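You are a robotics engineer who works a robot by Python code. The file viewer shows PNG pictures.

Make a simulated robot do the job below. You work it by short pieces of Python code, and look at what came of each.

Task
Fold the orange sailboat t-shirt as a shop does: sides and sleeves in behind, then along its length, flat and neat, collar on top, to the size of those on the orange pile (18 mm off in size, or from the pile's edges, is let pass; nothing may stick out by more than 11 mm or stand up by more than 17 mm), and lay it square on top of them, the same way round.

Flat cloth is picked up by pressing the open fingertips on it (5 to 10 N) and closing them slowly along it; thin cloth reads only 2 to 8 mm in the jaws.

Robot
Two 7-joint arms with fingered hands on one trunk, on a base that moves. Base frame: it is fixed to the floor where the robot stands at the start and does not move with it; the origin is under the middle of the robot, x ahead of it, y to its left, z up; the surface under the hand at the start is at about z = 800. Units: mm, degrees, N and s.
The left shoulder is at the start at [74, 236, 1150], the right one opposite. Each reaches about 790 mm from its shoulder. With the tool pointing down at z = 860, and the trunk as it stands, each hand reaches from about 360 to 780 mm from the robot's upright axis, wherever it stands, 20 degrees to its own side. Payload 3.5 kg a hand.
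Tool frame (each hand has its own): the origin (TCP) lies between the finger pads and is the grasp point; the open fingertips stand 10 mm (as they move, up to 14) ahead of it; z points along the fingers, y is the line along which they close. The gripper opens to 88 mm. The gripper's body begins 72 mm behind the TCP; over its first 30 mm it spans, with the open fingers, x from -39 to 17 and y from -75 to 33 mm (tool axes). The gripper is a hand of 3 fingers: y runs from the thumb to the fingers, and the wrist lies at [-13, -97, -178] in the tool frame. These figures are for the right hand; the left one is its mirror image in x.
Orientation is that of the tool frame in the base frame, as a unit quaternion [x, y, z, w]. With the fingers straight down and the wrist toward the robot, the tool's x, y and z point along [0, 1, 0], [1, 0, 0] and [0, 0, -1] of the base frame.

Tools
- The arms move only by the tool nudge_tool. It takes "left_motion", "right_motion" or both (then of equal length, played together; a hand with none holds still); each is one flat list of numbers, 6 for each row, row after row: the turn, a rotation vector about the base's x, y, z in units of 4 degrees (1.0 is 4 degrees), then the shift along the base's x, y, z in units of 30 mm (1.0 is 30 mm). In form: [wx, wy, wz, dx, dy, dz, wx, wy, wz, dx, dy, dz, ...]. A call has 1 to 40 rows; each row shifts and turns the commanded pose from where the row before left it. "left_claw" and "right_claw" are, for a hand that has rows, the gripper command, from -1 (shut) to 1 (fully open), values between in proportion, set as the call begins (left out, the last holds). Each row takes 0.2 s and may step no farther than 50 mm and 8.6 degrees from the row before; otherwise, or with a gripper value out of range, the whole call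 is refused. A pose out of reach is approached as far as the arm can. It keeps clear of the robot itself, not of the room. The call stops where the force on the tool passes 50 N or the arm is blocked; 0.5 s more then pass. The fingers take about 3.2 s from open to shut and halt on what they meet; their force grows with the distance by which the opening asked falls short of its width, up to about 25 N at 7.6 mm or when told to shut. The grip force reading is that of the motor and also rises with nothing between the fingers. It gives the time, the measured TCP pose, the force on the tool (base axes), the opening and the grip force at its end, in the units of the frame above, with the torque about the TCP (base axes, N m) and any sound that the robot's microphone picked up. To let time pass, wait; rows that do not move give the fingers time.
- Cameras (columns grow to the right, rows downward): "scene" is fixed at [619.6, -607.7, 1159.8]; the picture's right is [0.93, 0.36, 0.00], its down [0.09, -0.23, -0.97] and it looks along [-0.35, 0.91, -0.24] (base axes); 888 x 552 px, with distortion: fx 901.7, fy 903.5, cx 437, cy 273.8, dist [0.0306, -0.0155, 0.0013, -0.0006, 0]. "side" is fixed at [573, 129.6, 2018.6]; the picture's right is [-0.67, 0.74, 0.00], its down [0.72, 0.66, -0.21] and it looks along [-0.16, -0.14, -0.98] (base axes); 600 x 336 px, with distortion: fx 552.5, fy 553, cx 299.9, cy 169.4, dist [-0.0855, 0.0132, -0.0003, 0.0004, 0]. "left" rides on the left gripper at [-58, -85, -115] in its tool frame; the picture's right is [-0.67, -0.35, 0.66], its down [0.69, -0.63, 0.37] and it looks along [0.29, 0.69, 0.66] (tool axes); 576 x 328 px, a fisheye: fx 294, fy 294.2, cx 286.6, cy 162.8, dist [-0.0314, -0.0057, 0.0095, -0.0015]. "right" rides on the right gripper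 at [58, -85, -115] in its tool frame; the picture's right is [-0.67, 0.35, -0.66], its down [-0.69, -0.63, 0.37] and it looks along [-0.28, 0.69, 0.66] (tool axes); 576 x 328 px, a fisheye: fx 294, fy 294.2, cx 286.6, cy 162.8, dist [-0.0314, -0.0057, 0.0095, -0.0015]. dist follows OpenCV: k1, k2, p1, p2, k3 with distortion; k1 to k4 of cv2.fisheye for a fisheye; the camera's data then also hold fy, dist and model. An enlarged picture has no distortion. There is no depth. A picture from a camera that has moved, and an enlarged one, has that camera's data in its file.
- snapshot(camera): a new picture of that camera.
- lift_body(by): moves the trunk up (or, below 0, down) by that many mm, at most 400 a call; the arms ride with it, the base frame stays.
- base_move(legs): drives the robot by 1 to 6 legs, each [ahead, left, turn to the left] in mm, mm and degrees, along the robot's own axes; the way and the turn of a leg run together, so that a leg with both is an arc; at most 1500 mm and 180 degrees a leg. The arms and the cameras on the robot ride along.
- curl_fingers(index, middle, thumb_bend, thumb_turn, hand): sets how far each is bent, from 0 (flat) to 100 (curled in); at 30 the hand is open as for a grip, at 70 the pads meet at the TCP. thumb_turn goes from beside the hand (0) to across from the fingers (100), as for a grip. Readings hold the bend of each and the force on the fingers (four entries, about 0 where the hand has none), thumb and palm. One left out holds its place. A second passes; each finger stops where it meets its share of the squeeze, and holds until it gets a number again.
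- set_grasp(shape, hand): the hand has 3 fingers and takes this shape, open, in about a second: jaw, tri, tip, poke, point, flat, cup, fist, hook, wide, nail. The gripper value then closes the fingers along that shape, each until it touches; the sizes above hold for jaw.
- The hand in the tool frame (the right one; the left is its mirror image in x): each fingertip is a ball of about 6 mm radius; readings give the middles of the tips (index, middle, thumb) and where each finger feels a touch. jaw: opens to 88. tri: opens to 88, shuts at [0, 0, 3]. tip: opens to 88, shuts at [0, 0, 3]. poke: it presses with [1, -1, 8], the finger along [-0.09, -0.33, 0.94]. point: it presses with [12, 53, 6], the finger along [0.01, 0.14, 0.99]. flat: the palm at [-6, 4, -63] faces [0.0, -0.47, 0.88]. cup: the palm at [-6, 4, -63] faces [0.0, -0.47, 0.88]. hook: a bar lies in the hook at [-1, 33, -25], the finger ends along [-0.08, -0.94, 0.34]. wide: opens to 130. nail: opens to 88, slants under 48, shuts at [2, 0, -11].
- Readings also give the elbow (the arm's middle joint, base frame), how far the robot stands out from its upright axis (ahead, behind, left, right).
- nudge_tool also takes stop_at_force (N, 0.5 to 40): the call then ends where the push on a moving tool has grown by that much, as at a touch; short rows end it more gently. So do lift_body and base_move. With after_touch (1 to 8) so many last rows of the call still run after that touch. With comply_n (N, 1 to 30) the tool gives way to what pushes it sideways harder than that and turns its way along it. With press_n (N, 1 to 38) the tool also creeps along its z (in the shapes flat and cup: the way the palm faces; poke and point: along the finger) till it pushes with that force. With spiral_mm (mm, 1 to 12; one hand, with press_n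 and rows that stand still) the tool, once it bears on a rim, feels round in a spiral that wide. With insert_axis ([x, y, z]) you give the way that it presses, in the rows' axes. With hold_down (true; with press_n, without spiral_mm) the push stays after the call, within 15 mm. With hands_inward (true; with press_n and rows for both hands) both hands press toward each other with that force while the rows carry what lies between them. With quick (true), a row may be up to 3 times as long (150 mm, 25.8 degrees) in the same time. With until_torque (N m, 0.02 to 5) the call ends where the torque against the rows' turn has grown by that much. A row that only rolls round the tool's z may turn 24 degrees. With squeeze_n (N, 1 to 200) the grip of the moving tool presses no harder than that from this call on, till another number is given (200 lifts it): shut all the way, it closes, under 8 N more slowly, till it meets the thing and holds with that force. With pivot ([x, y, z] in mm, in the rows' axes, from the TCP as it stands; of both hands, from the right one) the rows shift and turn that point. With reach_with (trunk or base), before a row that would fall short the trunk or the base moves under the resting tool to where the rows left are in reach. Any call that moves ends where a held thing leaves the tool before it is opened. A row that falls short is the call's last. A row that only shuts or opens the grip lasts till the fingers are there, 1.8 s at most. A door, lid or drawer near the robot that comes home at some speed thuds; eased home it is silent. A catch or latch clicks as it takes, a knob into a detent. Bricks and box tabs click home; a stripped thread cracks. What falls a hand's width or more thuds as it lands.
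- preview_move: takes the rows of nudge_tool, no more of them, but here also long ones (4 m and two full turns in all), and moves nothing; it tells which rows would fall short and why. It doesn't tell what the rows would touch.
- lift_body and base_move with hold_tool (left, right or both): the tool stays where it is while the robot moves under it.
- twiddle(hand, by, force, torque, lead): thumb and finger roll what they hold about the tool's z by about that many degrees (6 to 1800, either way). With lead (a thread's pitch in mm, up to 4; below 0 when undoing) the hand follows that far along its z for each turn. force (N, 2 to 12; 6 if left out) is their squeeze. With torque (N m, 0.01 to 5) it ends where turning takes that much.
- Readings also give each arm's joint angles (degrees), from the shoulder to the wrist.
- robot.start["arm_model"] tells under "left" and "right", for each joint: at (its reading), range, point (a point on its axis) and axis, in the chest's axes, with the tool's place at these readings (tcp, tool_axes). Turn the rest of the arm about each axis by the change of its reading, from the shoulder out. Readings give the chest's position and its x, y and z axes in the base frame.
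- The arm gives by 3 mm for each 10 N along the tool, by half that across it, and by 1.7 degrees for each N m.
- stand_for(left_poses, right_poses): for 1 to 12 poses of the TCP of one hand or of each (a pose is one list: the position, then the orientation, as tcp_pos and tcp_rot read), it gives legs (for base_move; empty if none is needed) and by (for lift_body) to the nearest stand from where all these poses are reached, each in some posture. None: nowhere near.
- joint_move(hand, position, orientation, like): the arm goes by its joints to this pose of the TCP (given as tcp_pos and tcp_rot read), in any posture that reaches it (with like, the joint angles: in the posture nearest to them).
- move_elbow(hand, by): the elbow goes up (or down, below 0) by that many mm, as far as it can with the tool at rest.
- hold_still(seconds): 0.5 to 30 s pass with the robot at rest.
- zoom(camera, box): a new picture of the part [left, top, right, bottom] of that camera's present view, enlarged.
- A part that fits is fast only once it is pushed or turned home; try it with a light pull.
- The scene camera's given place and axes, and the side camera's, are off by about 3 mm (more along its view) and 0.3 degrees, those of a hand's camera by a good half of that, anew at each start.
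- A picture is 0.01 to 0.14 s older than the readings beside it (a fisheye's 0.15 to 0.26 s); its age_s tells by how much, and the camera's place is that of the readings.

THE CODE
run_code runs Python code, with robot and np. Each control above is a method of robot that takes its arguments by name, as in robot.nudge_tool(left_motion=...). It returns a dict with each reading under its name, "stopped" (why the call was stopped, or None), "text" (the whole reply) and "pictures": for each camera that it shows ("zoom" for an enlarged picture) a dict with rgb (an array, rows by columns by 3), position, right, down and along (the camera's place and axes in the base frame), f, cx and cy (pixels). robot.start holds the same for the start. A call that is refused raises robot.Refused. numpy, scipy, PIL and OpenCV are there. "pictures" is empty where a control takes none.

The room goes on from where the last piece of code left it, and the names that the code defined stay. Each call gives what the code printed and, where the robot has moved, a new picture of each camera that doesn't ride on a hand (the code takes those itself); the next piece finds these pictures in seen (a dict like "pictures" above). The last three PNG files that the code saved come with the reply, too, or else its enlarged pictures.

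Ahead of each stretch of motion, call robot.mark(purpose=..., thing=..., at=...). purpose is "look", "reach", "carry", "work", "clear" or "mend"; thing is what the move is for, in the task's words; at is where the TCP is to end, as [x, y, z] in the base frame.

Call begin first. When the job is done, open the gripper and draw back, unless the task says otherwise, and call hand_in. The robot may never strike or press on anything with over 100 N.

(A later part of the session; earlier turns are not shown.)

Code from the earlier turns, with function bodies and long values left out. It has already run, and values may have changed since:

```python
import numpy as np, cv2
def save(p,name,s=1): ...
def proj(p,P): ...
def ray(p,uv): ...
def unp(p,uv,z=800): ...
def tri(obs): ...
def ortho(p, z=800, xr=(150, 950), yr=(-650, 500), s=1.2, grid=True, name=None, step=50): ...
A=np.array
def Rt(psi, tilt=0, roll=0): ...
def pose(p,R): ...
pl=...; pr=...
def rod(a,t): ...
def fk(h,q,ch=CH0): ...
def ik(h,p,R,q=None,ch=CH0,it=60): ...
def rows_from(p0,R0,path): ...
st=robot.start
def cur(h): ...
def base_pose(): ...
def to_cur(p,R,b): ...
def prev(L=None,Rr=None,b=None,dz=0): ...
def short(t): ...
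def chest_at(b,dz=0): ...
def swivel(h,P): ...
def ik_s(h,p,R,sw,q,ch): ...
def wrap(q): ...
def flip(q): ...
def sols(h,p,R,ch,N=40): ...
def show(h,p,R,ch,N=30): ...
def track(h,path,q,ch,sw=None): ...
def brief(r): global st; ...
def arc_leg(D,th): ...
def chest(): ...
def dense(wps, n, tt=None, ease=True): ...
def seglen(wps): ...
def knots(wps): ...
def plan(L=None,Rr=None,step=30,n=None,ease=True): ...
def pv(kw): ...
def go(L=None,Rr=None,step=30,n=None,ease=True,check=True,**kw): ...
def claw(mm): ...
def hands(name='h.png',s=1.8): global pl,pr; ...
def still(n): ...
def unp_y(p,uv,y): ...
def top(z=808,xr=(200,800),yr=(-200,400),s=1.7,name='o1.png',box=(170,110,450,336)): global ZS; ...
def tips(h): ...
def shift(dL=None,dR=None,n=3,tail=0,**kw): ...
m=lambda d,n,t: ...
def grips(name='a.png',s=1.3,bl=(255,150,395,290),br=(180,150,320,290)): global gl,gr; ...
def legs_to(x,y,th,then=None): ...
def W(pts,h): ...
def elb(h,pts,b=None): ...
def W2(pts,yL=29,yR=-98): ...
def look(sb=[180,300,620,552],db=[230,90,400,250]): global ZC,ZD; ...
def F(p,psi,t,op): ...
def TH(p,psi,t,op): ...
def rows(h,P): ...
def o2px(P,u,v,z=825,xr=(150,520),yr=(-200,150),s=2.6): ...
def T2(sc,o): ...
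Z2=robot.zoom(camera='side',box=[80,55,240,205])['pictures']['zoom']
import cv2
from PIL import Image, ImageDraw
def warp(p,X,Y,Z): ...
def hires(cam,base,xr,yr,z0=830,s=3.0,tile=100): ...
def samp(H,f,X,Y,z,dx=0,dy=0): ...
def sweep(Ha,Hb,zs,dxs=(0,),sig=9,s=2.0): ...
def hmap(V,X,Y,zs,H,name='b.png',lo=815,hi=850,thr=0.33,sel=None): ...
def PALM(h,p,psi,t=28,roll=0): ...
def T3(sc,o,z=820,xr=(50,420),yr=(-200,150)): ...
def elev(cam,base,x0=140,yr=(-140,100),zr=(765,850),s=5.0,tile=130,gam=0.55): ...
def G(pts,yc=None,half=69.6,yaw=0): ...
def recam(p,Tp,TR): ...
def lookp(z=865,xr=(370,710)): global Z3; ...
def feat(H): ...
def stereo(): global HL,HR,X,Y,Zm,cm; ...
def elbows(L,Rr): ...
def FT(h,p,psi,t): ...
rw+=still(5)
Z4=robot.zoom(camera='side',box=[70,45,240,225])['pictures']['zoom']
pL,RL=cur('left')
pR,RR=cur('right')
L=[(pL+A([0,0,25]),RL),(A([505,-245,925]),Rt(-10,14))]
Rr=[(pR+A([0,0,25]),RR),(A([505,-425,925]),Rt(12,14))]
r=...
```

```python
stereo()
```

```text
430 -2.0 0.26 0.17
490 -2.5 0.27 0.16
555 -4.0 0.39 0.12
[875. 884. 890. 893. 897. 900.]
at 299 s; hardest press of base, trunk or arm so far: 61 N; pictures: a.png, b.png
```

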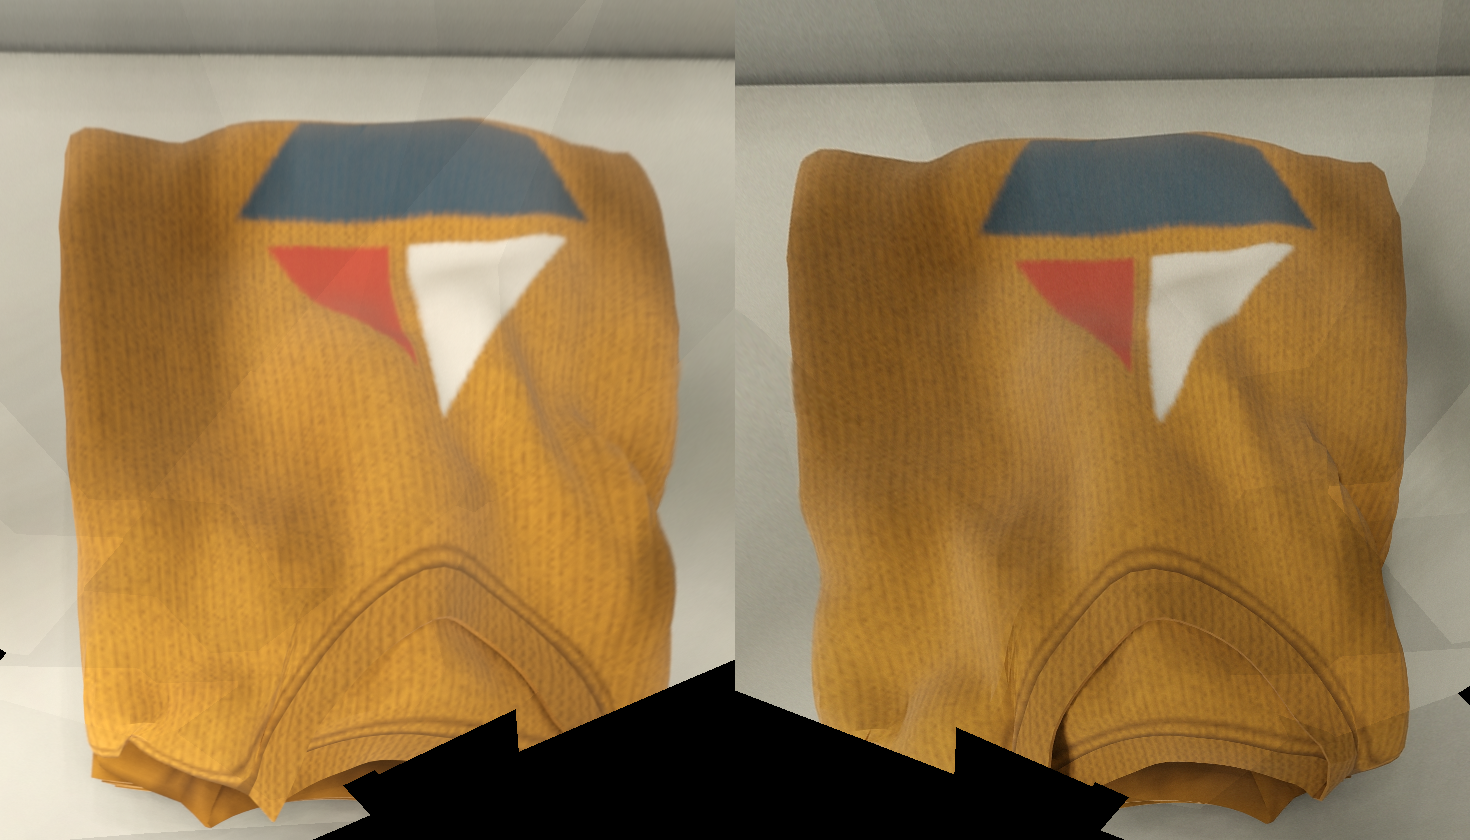

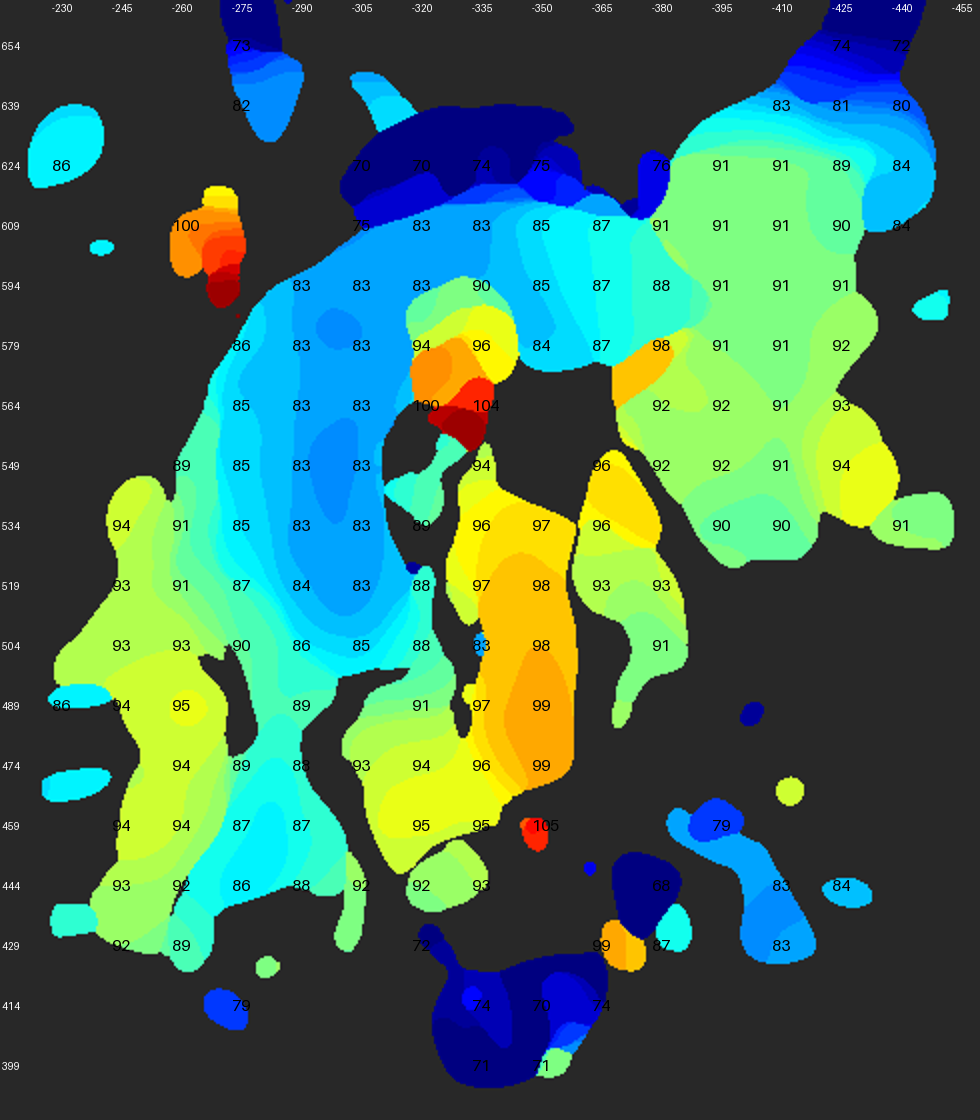

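```python
L=[(A([490,-215,960]),Rt(-22,8)),(A([450,-190,1000]),Rt(-45,0)),(A([440,-190,1010]),Rt(-55,0))]
Rr=[PALM('right',(478,-400,955),12,21),PALM('right',(472,-364,920),12,27),PALM('right',(471,-362,886),12,27)]
if elbows(L,Rr):
    r=go(L,Rr,n=12)
    if r is not None and not r['stopped']:
        r=robot.nudge_tool(right_motion=m([-2,0,-3],3,8),press_n=15); brief(r)
        print(tips('right')); p,R=cur('right'); print((p+R.apply([0,4,-63])).round(1))
        lookp(z=880)
```

```text
elbow [ 179. -657. 1099.] [ 249. -596. 1073.]
 elbow [ 181. -630. 1055.] [ 246. -566. 1024.]
 elbow [ 176. -620. 1034.] [ 242. -560.  999.]
t 302.8 stopped None base [-158.0, -280.4, -0.2] chest [-140.3, -286.3, 1144.4]
  left [440.6, -189.6, 1009.4] y [0.58, -0.82, -0.0] z [-0.0, -0.0, -1.0] F [0.0, 2.0, 0.4] open 0.0 grip 0.1 q [80, 48, -50, 83, 108, -80, 16]
  right [493.8, -350.5, 828.1] y [0.87, 0.18, 0.45] z [0.44, 0.1, -0.89] F [-1.7, 1.2, 2.2] open 0.0 grip 0.1 q [68, 36, -75, 83, 15, -55, 101]
  ! stops so far: 2
t 305.6 stopped None base [-158.0, -280.3, -0.2] chest [-142.3, -286.0, 1144.5]
  left [440.0, -189.4, 1009.2] y [0.58, -0.82, -0.0] z [-0.0, -0.0, -1.0] F [-0.5, 1.9, -0.2] open 0.0 grip 0.1 q [80, 48, -50, 83, 108, -79, 16]
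  right [492.3, -349.9, 817.7] y [0.87, 0.18, 0.46] z [0.45, 0.1, -0.89] F [1.8, 1.1, 16.3] open 0.0 grip 0.1 q [66, 35, -75, 81, 12, -53, 102]
  ! stops so far: 2
[[552.4, -327.3, 874.0], [565.4, -344.3, 874.1], [509.2, -312.5, 875.9]]
[ 467.6 -355.7  875.5]
at 306 s; hardest press of base, trunk or arm so far: 61 N; pictures: scene, side, a.png, b.png
```

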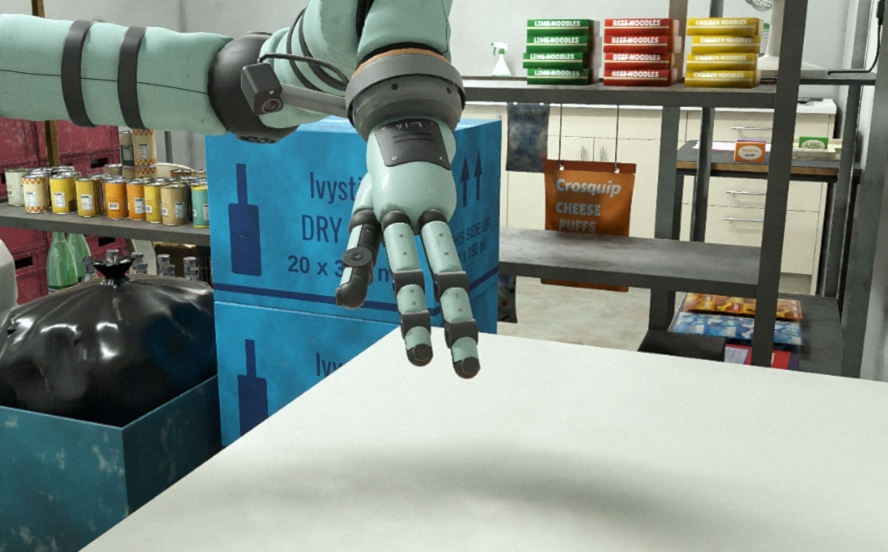

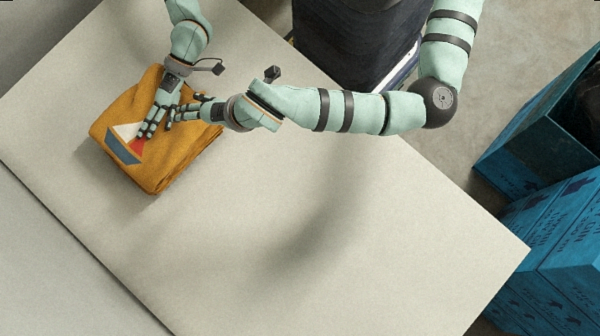

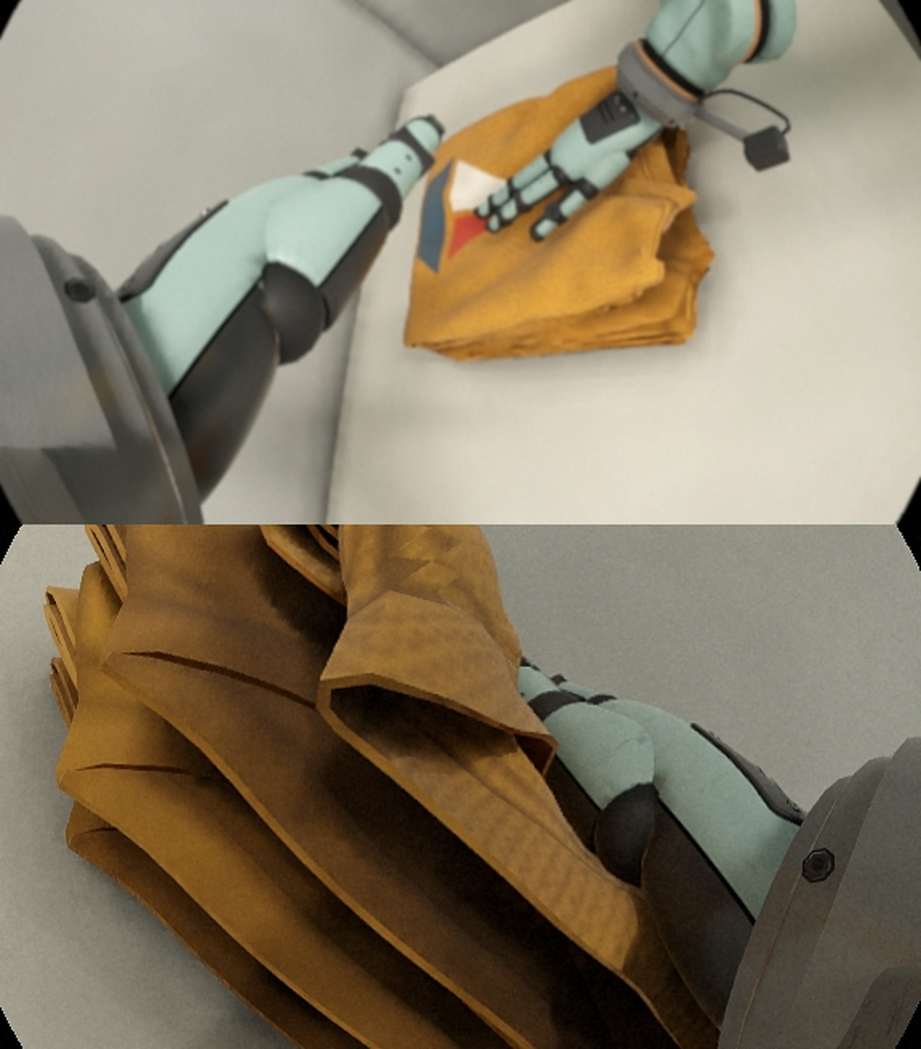

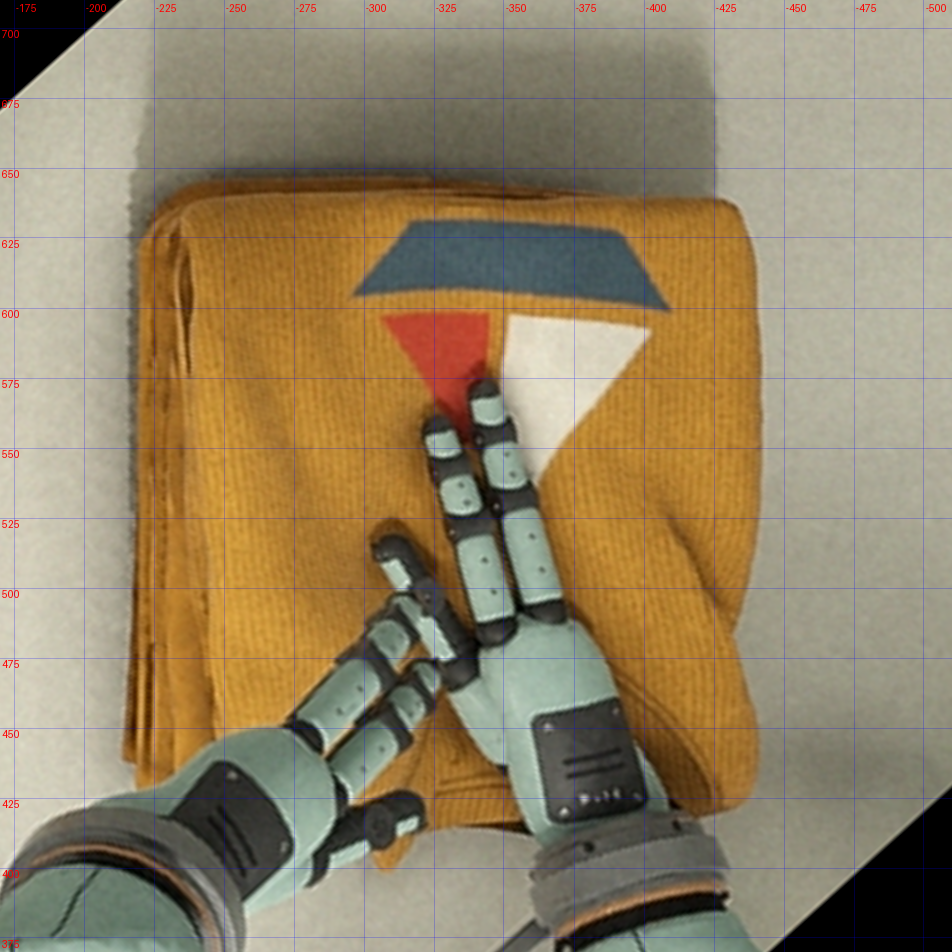

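```python
robot.mark(purpose="clear", thing="folded orange sailboat t-shirt: hands off", at=[470,-440,960])
pR,RR=cur('right')
Rr=[(pR+A([0,0,28]),RR),(A([484,-395,905]),Rt(13,18)),(A([470,-440,955]),Rt(16,6))]
if elbows(None,Rr):
    r=go(None,Rr,n=9); lookp(z=880)
    im=Image.open('b.png'); im.save('c.png'); Image.open('a.png').save('h.png')
```

```text
elbow [ 175. -626. 1036.] [ 240. -564. 1005.]
 elbow [ 176. -666. 1106.] [ 246. -604. 1084.]
 elbow [ 166. -686. 1174.] [ 244. -633. 1159.]
t 308.0 stopped None base [-158.0, -280.4, -0.2] chest [-140.4, -286.8, 1145.0]
  left [441.0, -190.1, 1008.9] y [0.58, -0.82, -0.0] z [-0.0, -0.0, -1.0] F [-0.4, 1.8, -0.6] open 0.0 grip 0.0 q [80, 48, -50, 83, 108, -79, 16]
  right [469.7, -441.5, 948.3] y [0.96, 0.28, 0.1] z [0.1, 0.02, -0.99] F [-0.9, 1.4, -0.5] open 0.0 grip 0.0 q [87, 58, -79, 93, 74, -57, 67]
  ! stops so far: 2
at 308 s; hardest press of base, trunk or arm so far: 61 N; pictures: scene, side, b.png, c.png, h.png
```

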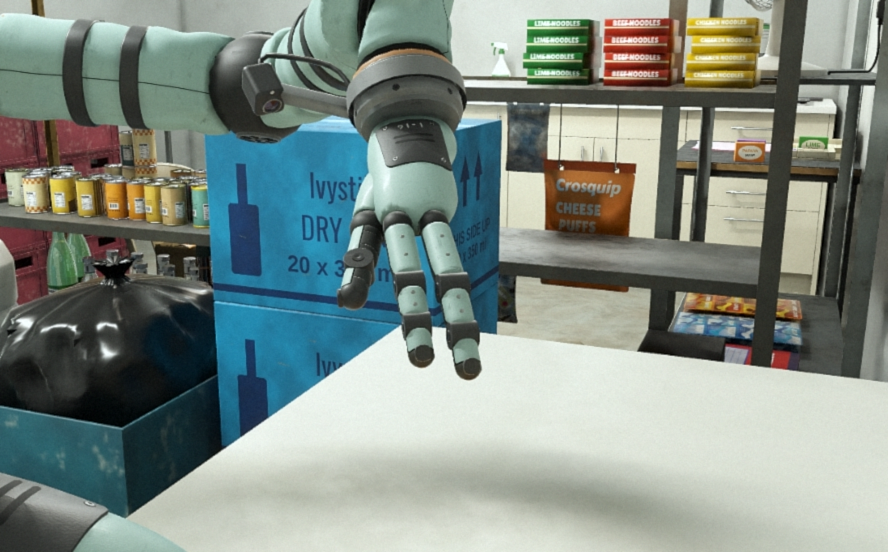

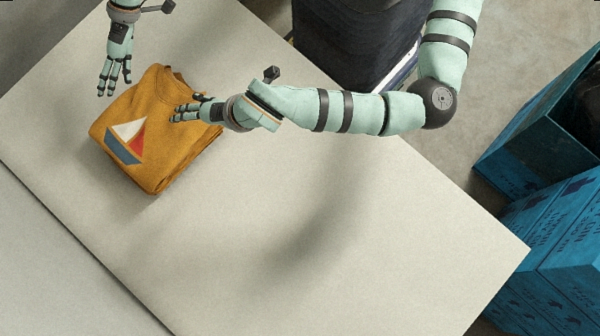

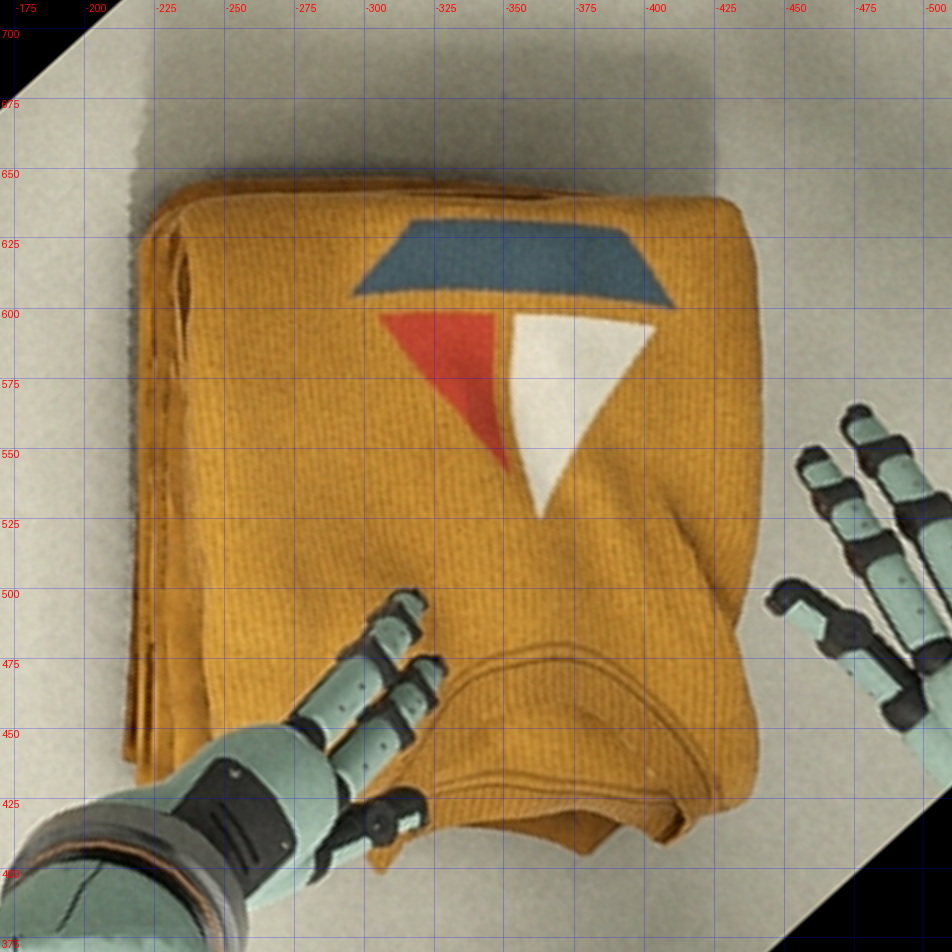

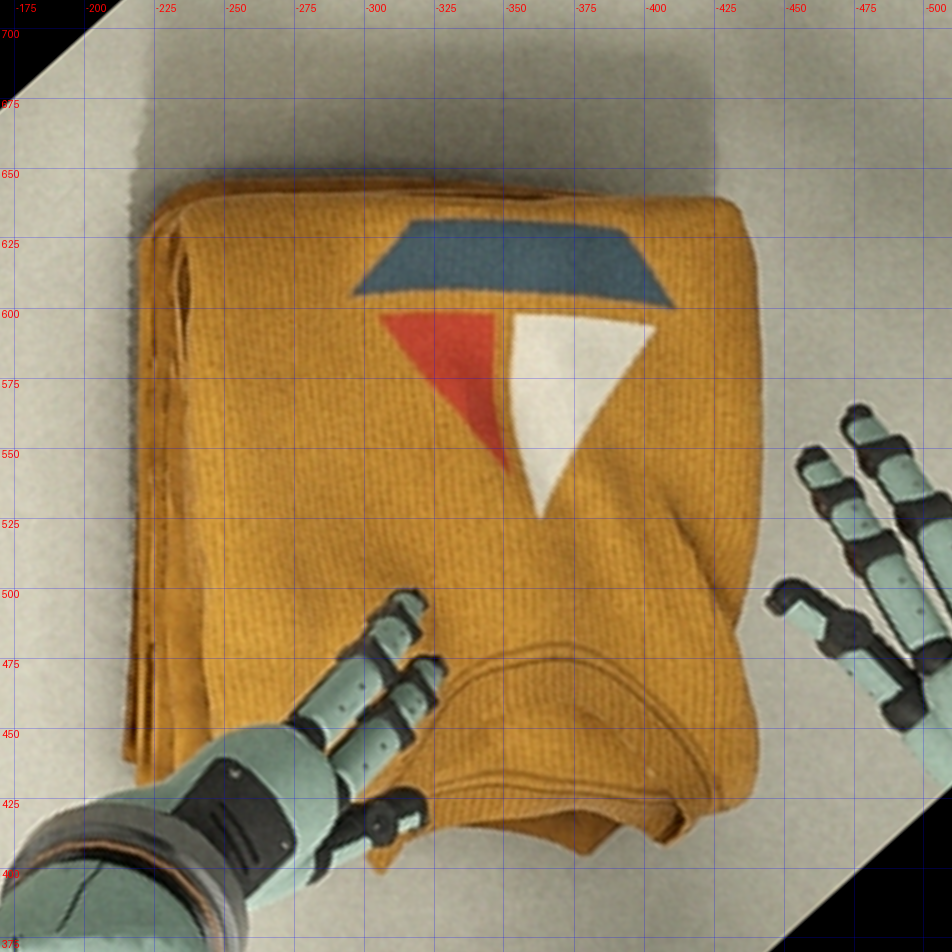

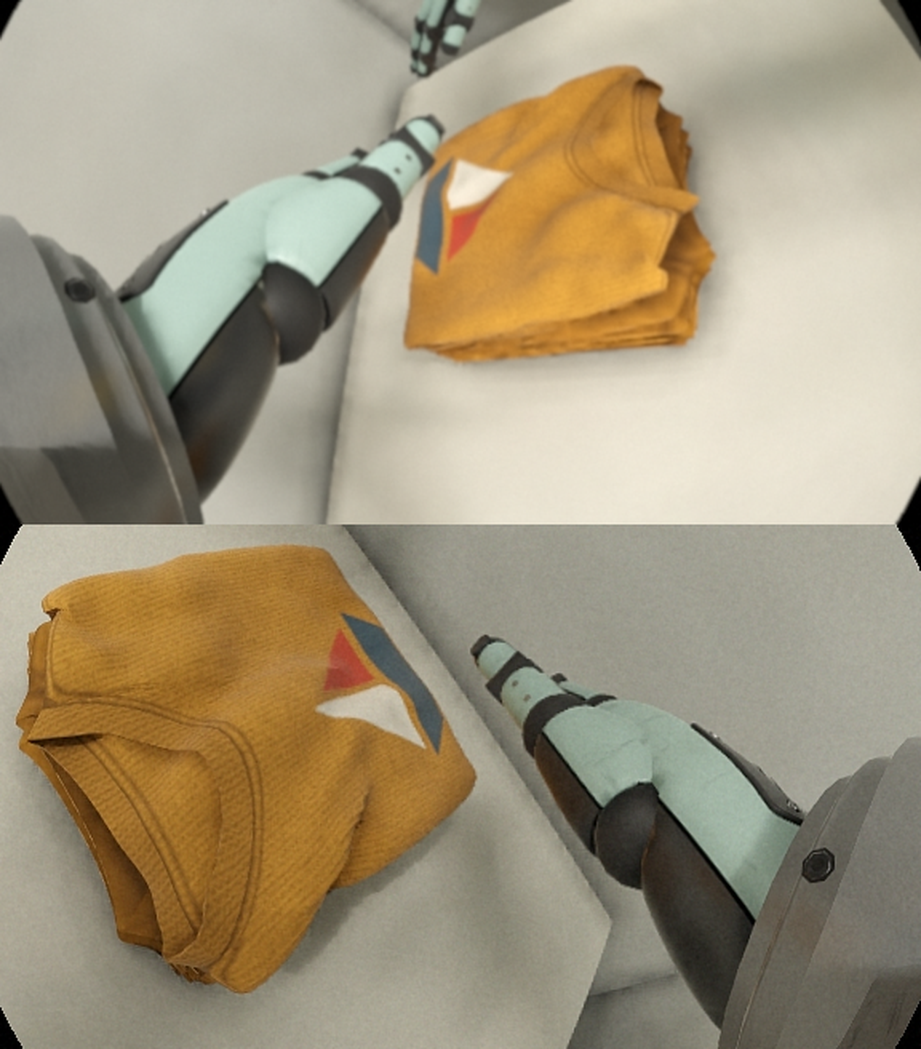

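```python
stereo()
```

```text
430 -0.5 0.33 0.17
490 -0.5 0.33 0.16
555 -1.0 0.43 0.16
[878. 882. 885. 888. 892. 894.]
at 308 s; hardest press of base, trunk or arm so far: 61 N; pictures: a.png, b.png
```

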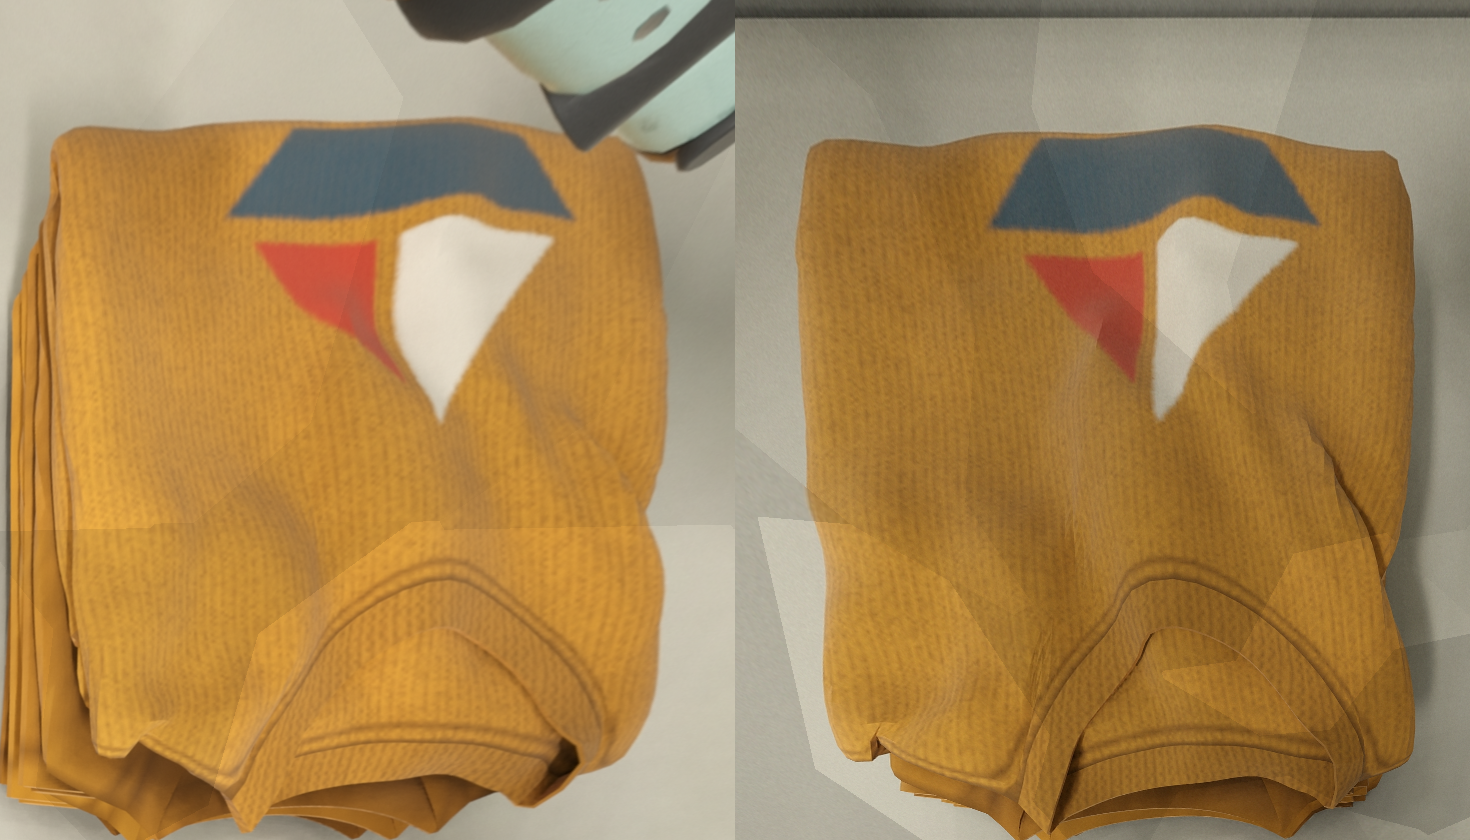

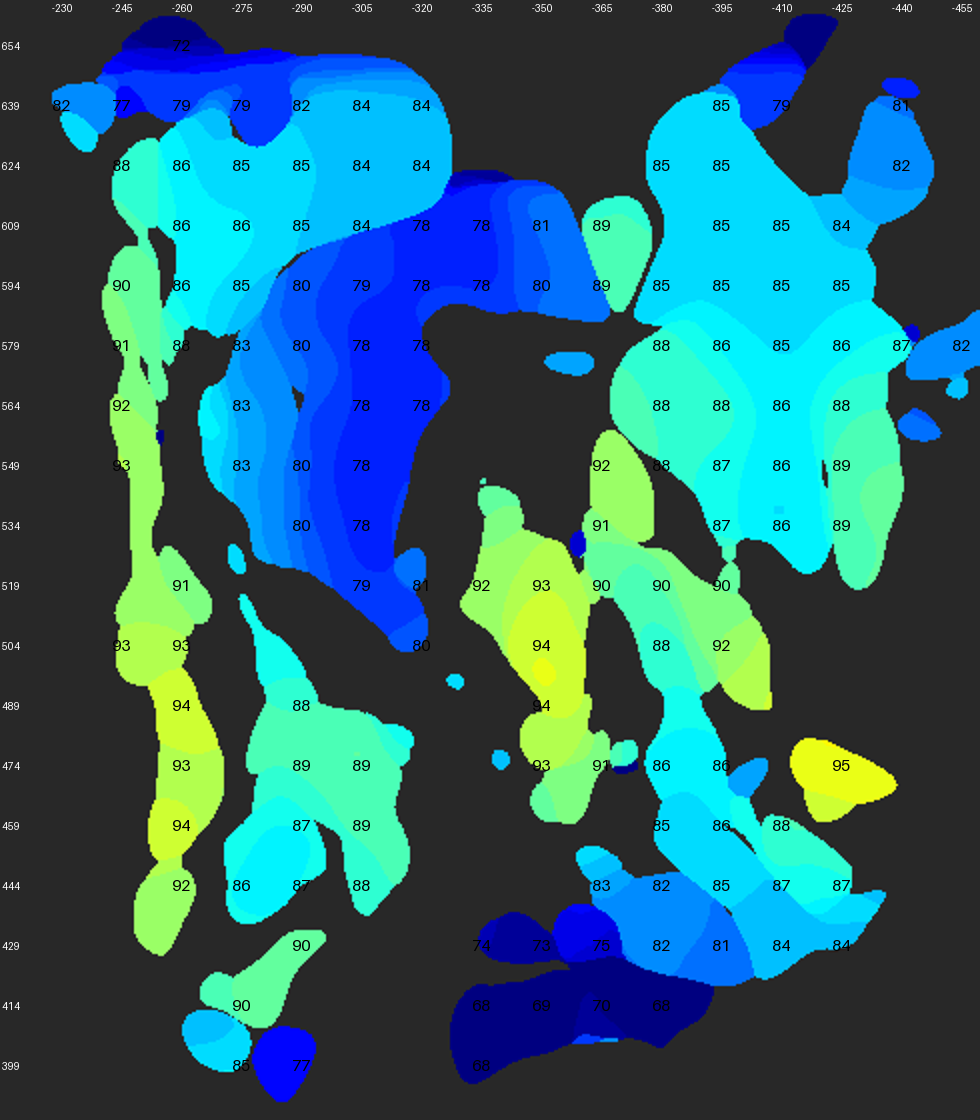

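```python
ortho(robot.start['pictures']['side'],z=806,xr=(150,850),yr=(-500,450),s=1.1,name='a.png',step=50)
Z5=robot.zoom(camera='side',box=[80,55,240,205])['pictures']['zoom']
xs=np.arange(680,380,-1/3); ys=np.arange(-200,-480,-1/3); Yg,Xg=np.meshgrid(ys,xs)
a=warp(Z2,Xg,Yg,855); b=warp(Z5,Xg,Yg,882)
mk=((a[...,0].astype(int)-a[...,2])>60).astype(np.uint8)
cs,_=cv2.findContours(mk,cv2.RETR_EXTERNAL,cv2.CHAIN_APPROX_NONE)
b2=b.copy(); cv2.drawContours(b2,[max(cs,key=len)],-1,(0,0,255),1)
Image.fromarray(b2).save('b.png')
Zs=robot.zoom(camera='left',box=[370,80,470,230])['pictures']['zoom']; save(Zs,'c.png',1.6)
print(pl['position'],pr['position'])
```

```text
[ 345.5 -153.8 1125.3] [ 361.  -411.8 1054. ]
at 308 s; hardest press of base, trunk or arm so far: 61 N; pictures: a.png, b.png, c.png
```

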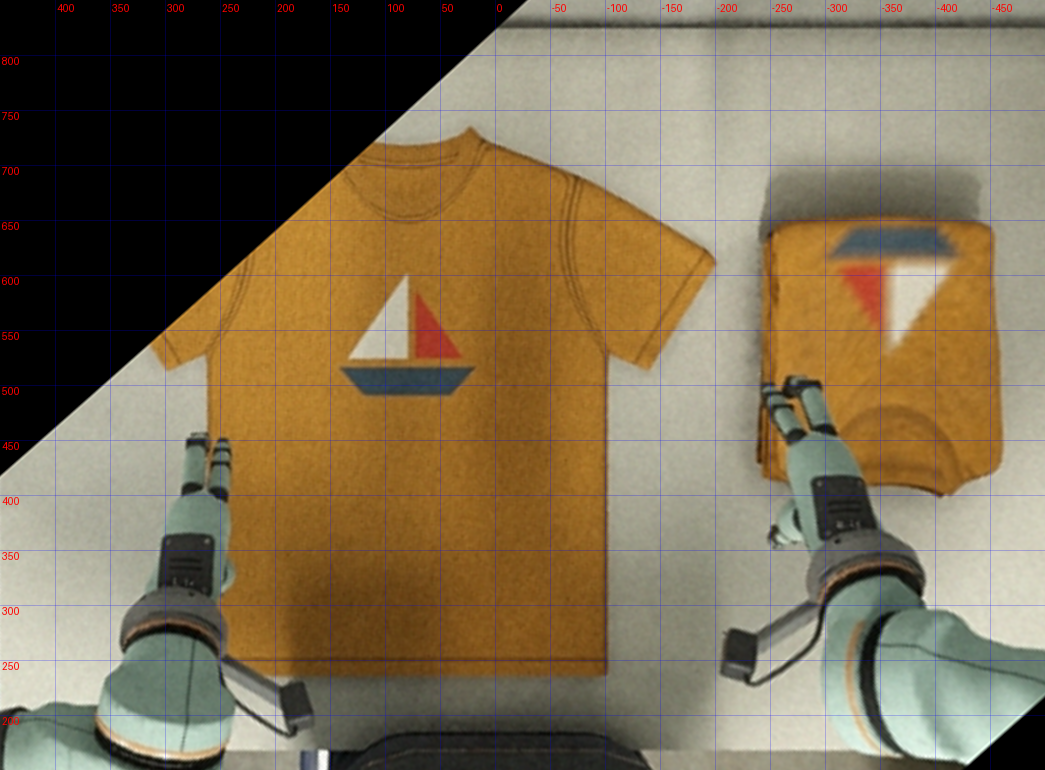

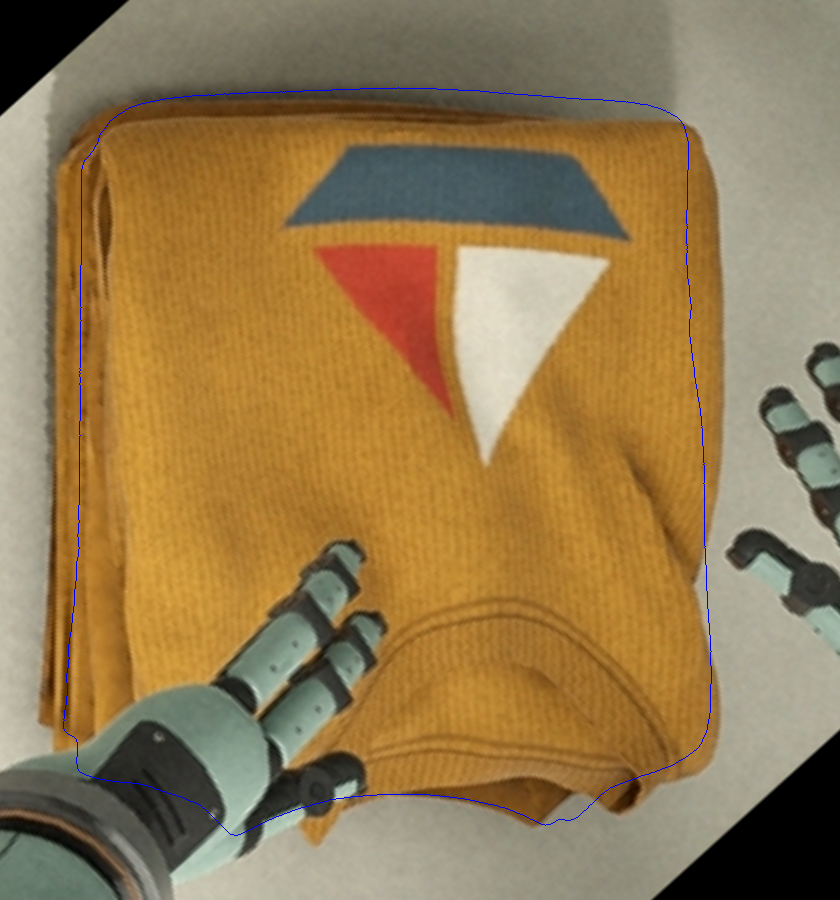

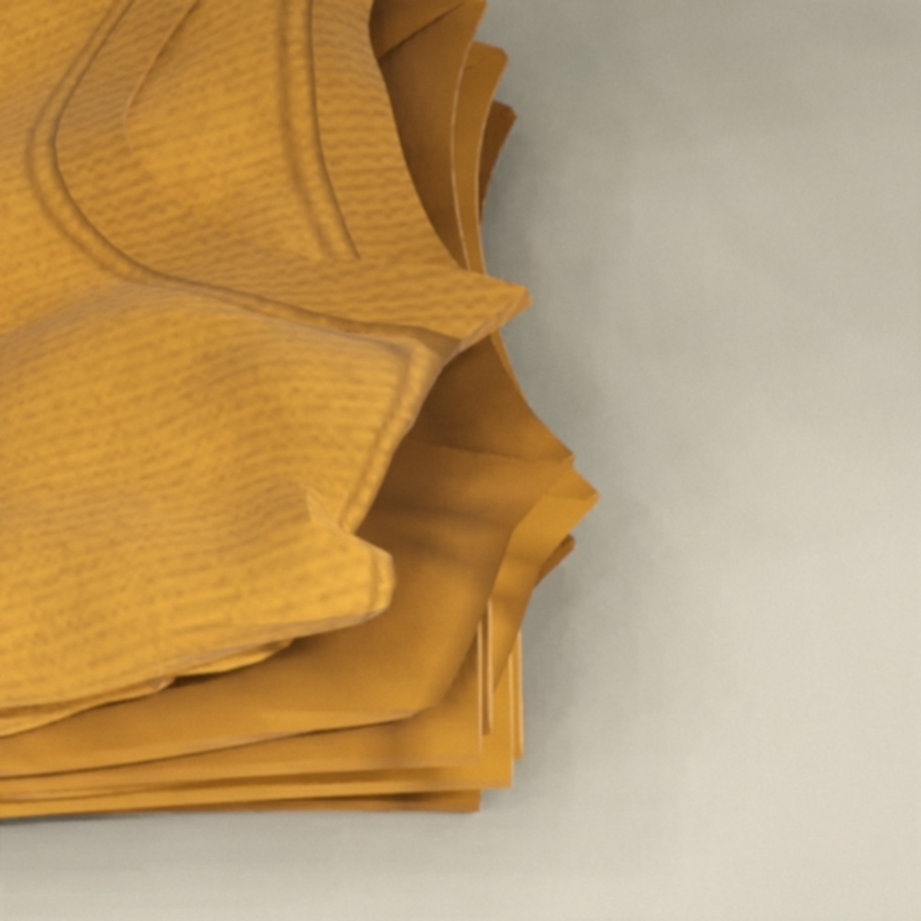

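```python
robot.mark(purpose="work", thing="folded orange sailboat t-shirt: crease the middle of the fold", at=[558,-338,828])
L=[FT('left',(560,-285,985),-35,8),FT('left',(622,-303,925),-20,16),FT('left',(627,-306,884),-20,17)]
Rr=[FT('right',(585,-395,955),19,10),FT('right',(622,-374,925),20,16),FT('right',(627,-371,884),20,17)]
print(prev(L,Rr))
if elbows(L,Rr):
    r=go(L,Rr,n=13)
    if r is not None and not r['stopped']:
        r=robot.nudge_tool(left_motion=m([2,0,-5],3,20),right_motion=m([2,0,-5],3,20),press_n=11); brief(r)
        print(tips('left'),tips('right'))
        lookp(z=875)
```

```text
every row is in reach
 elbow [ 182. -661. 1135.] [ 264. -615. 1117.]
 elbow [ 195. -625. 1098.] [ 280. -587. 1074.]
 elbow [ 194. -608. 1071.] [ 280. -576. 1040.]
t 311.2 stopped None base [-158.0, -280.4, -0.2] chest [-140.0, -287.1, 1144.6]
  left [556.5, -280.5, 841.1] y [0.9, -0.33, 0.29] z [0.27, -0.1, -0.96] F [-1.2, 2.3, 1.9] open 0.0 grip 0.2 q [73, 18, -58, 50, 42, -42, 51]
  right [555.9, -398.2, 841.0] y [0.9, 0.33, 0.29] z [0.27, 0.1, -0.96] F [-3.2, 1.4, 1.5] open 0.0 grip 0.1 q [76, 37, -77, 61, 52, -30, 55]
  ! stops so far: 2
t 316.5 stopped None base [-158.0, -280.4, -0.2] chest [-143.4, -287.3, 1144.8]
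  left [555.5, -280.4, 824.9] y [0.89, -0.33, 0.32] z [0.3, -0.11, -0.95] F [3.4, 0.0, 11.4] open 80.4 grip 0.0 q [71, 16, -58, 47, 38, -37, 50]
  right [556.7, -399.2, 827.7] y [0.89, 0.32, 0.31] z [0.29, 0.11, -0.95] F [-1.5, 1.0, 10.5] open 0.0 grip 0.2 q [74, 35, -76, 58, 49, -27, 55]
  ! stops so far: 2
[[617.9, -313.8, 871.1], [631.7, -299.2, 868.2], [573.5, -324.5, 877.6]] [[619.4, -365.7, 872.2], [635.0, -380.9, 870.5], [576.5, -356.3, 880.7]]
at 318 s; hardest press of base, trunk or arm so far: 61 N; pictures: scene, side, a.png, b.png
```

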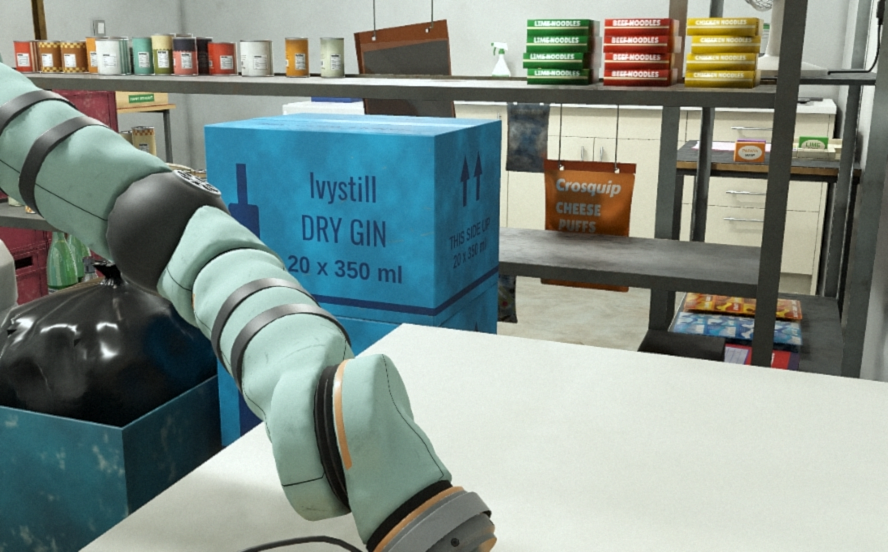

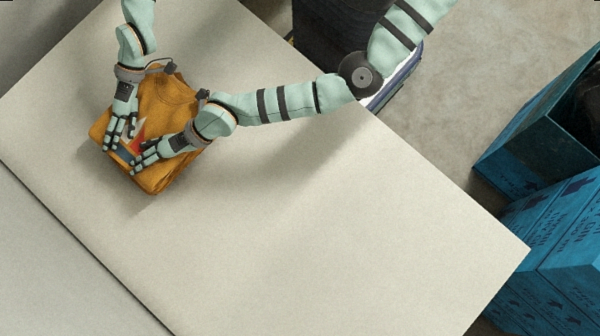

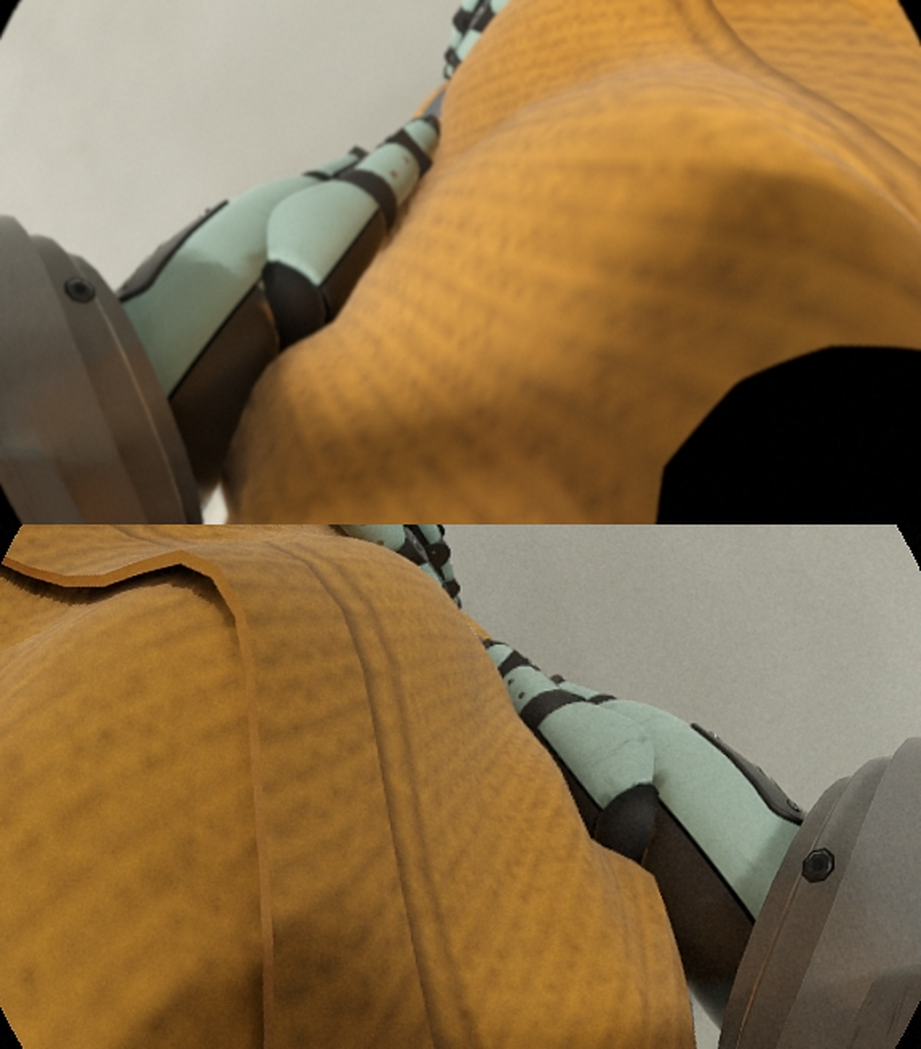

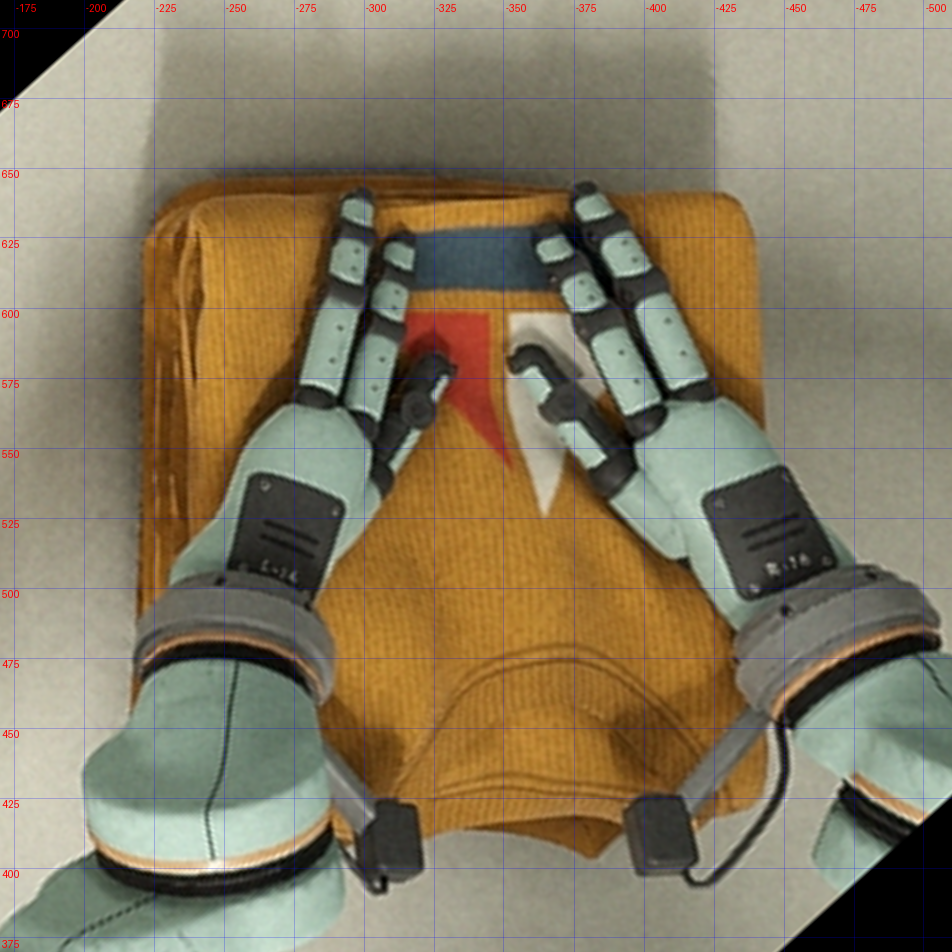

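```python
Z6=robot.zoom(camera='side',box=[80,115,180,205])['pictures']['zoom']
xs=np.arange(670,570,-1/5); ys=np.arange(-205,-455,-1/5); Yg,Xg=np.meshgrid(ys,xs)
a=warp(Z6,Xg,Yg,870); b=warp(Z5,Xg,Yg,870)
im=np.concatenate([a,b],0); Image.fromarray(((im/255.)**0.7*255).astype(np.uint8)).save('a.png')
```

```text
at 318 s; hardest press of base, trunk or arm so far: 61 N; pictures: a.png
```

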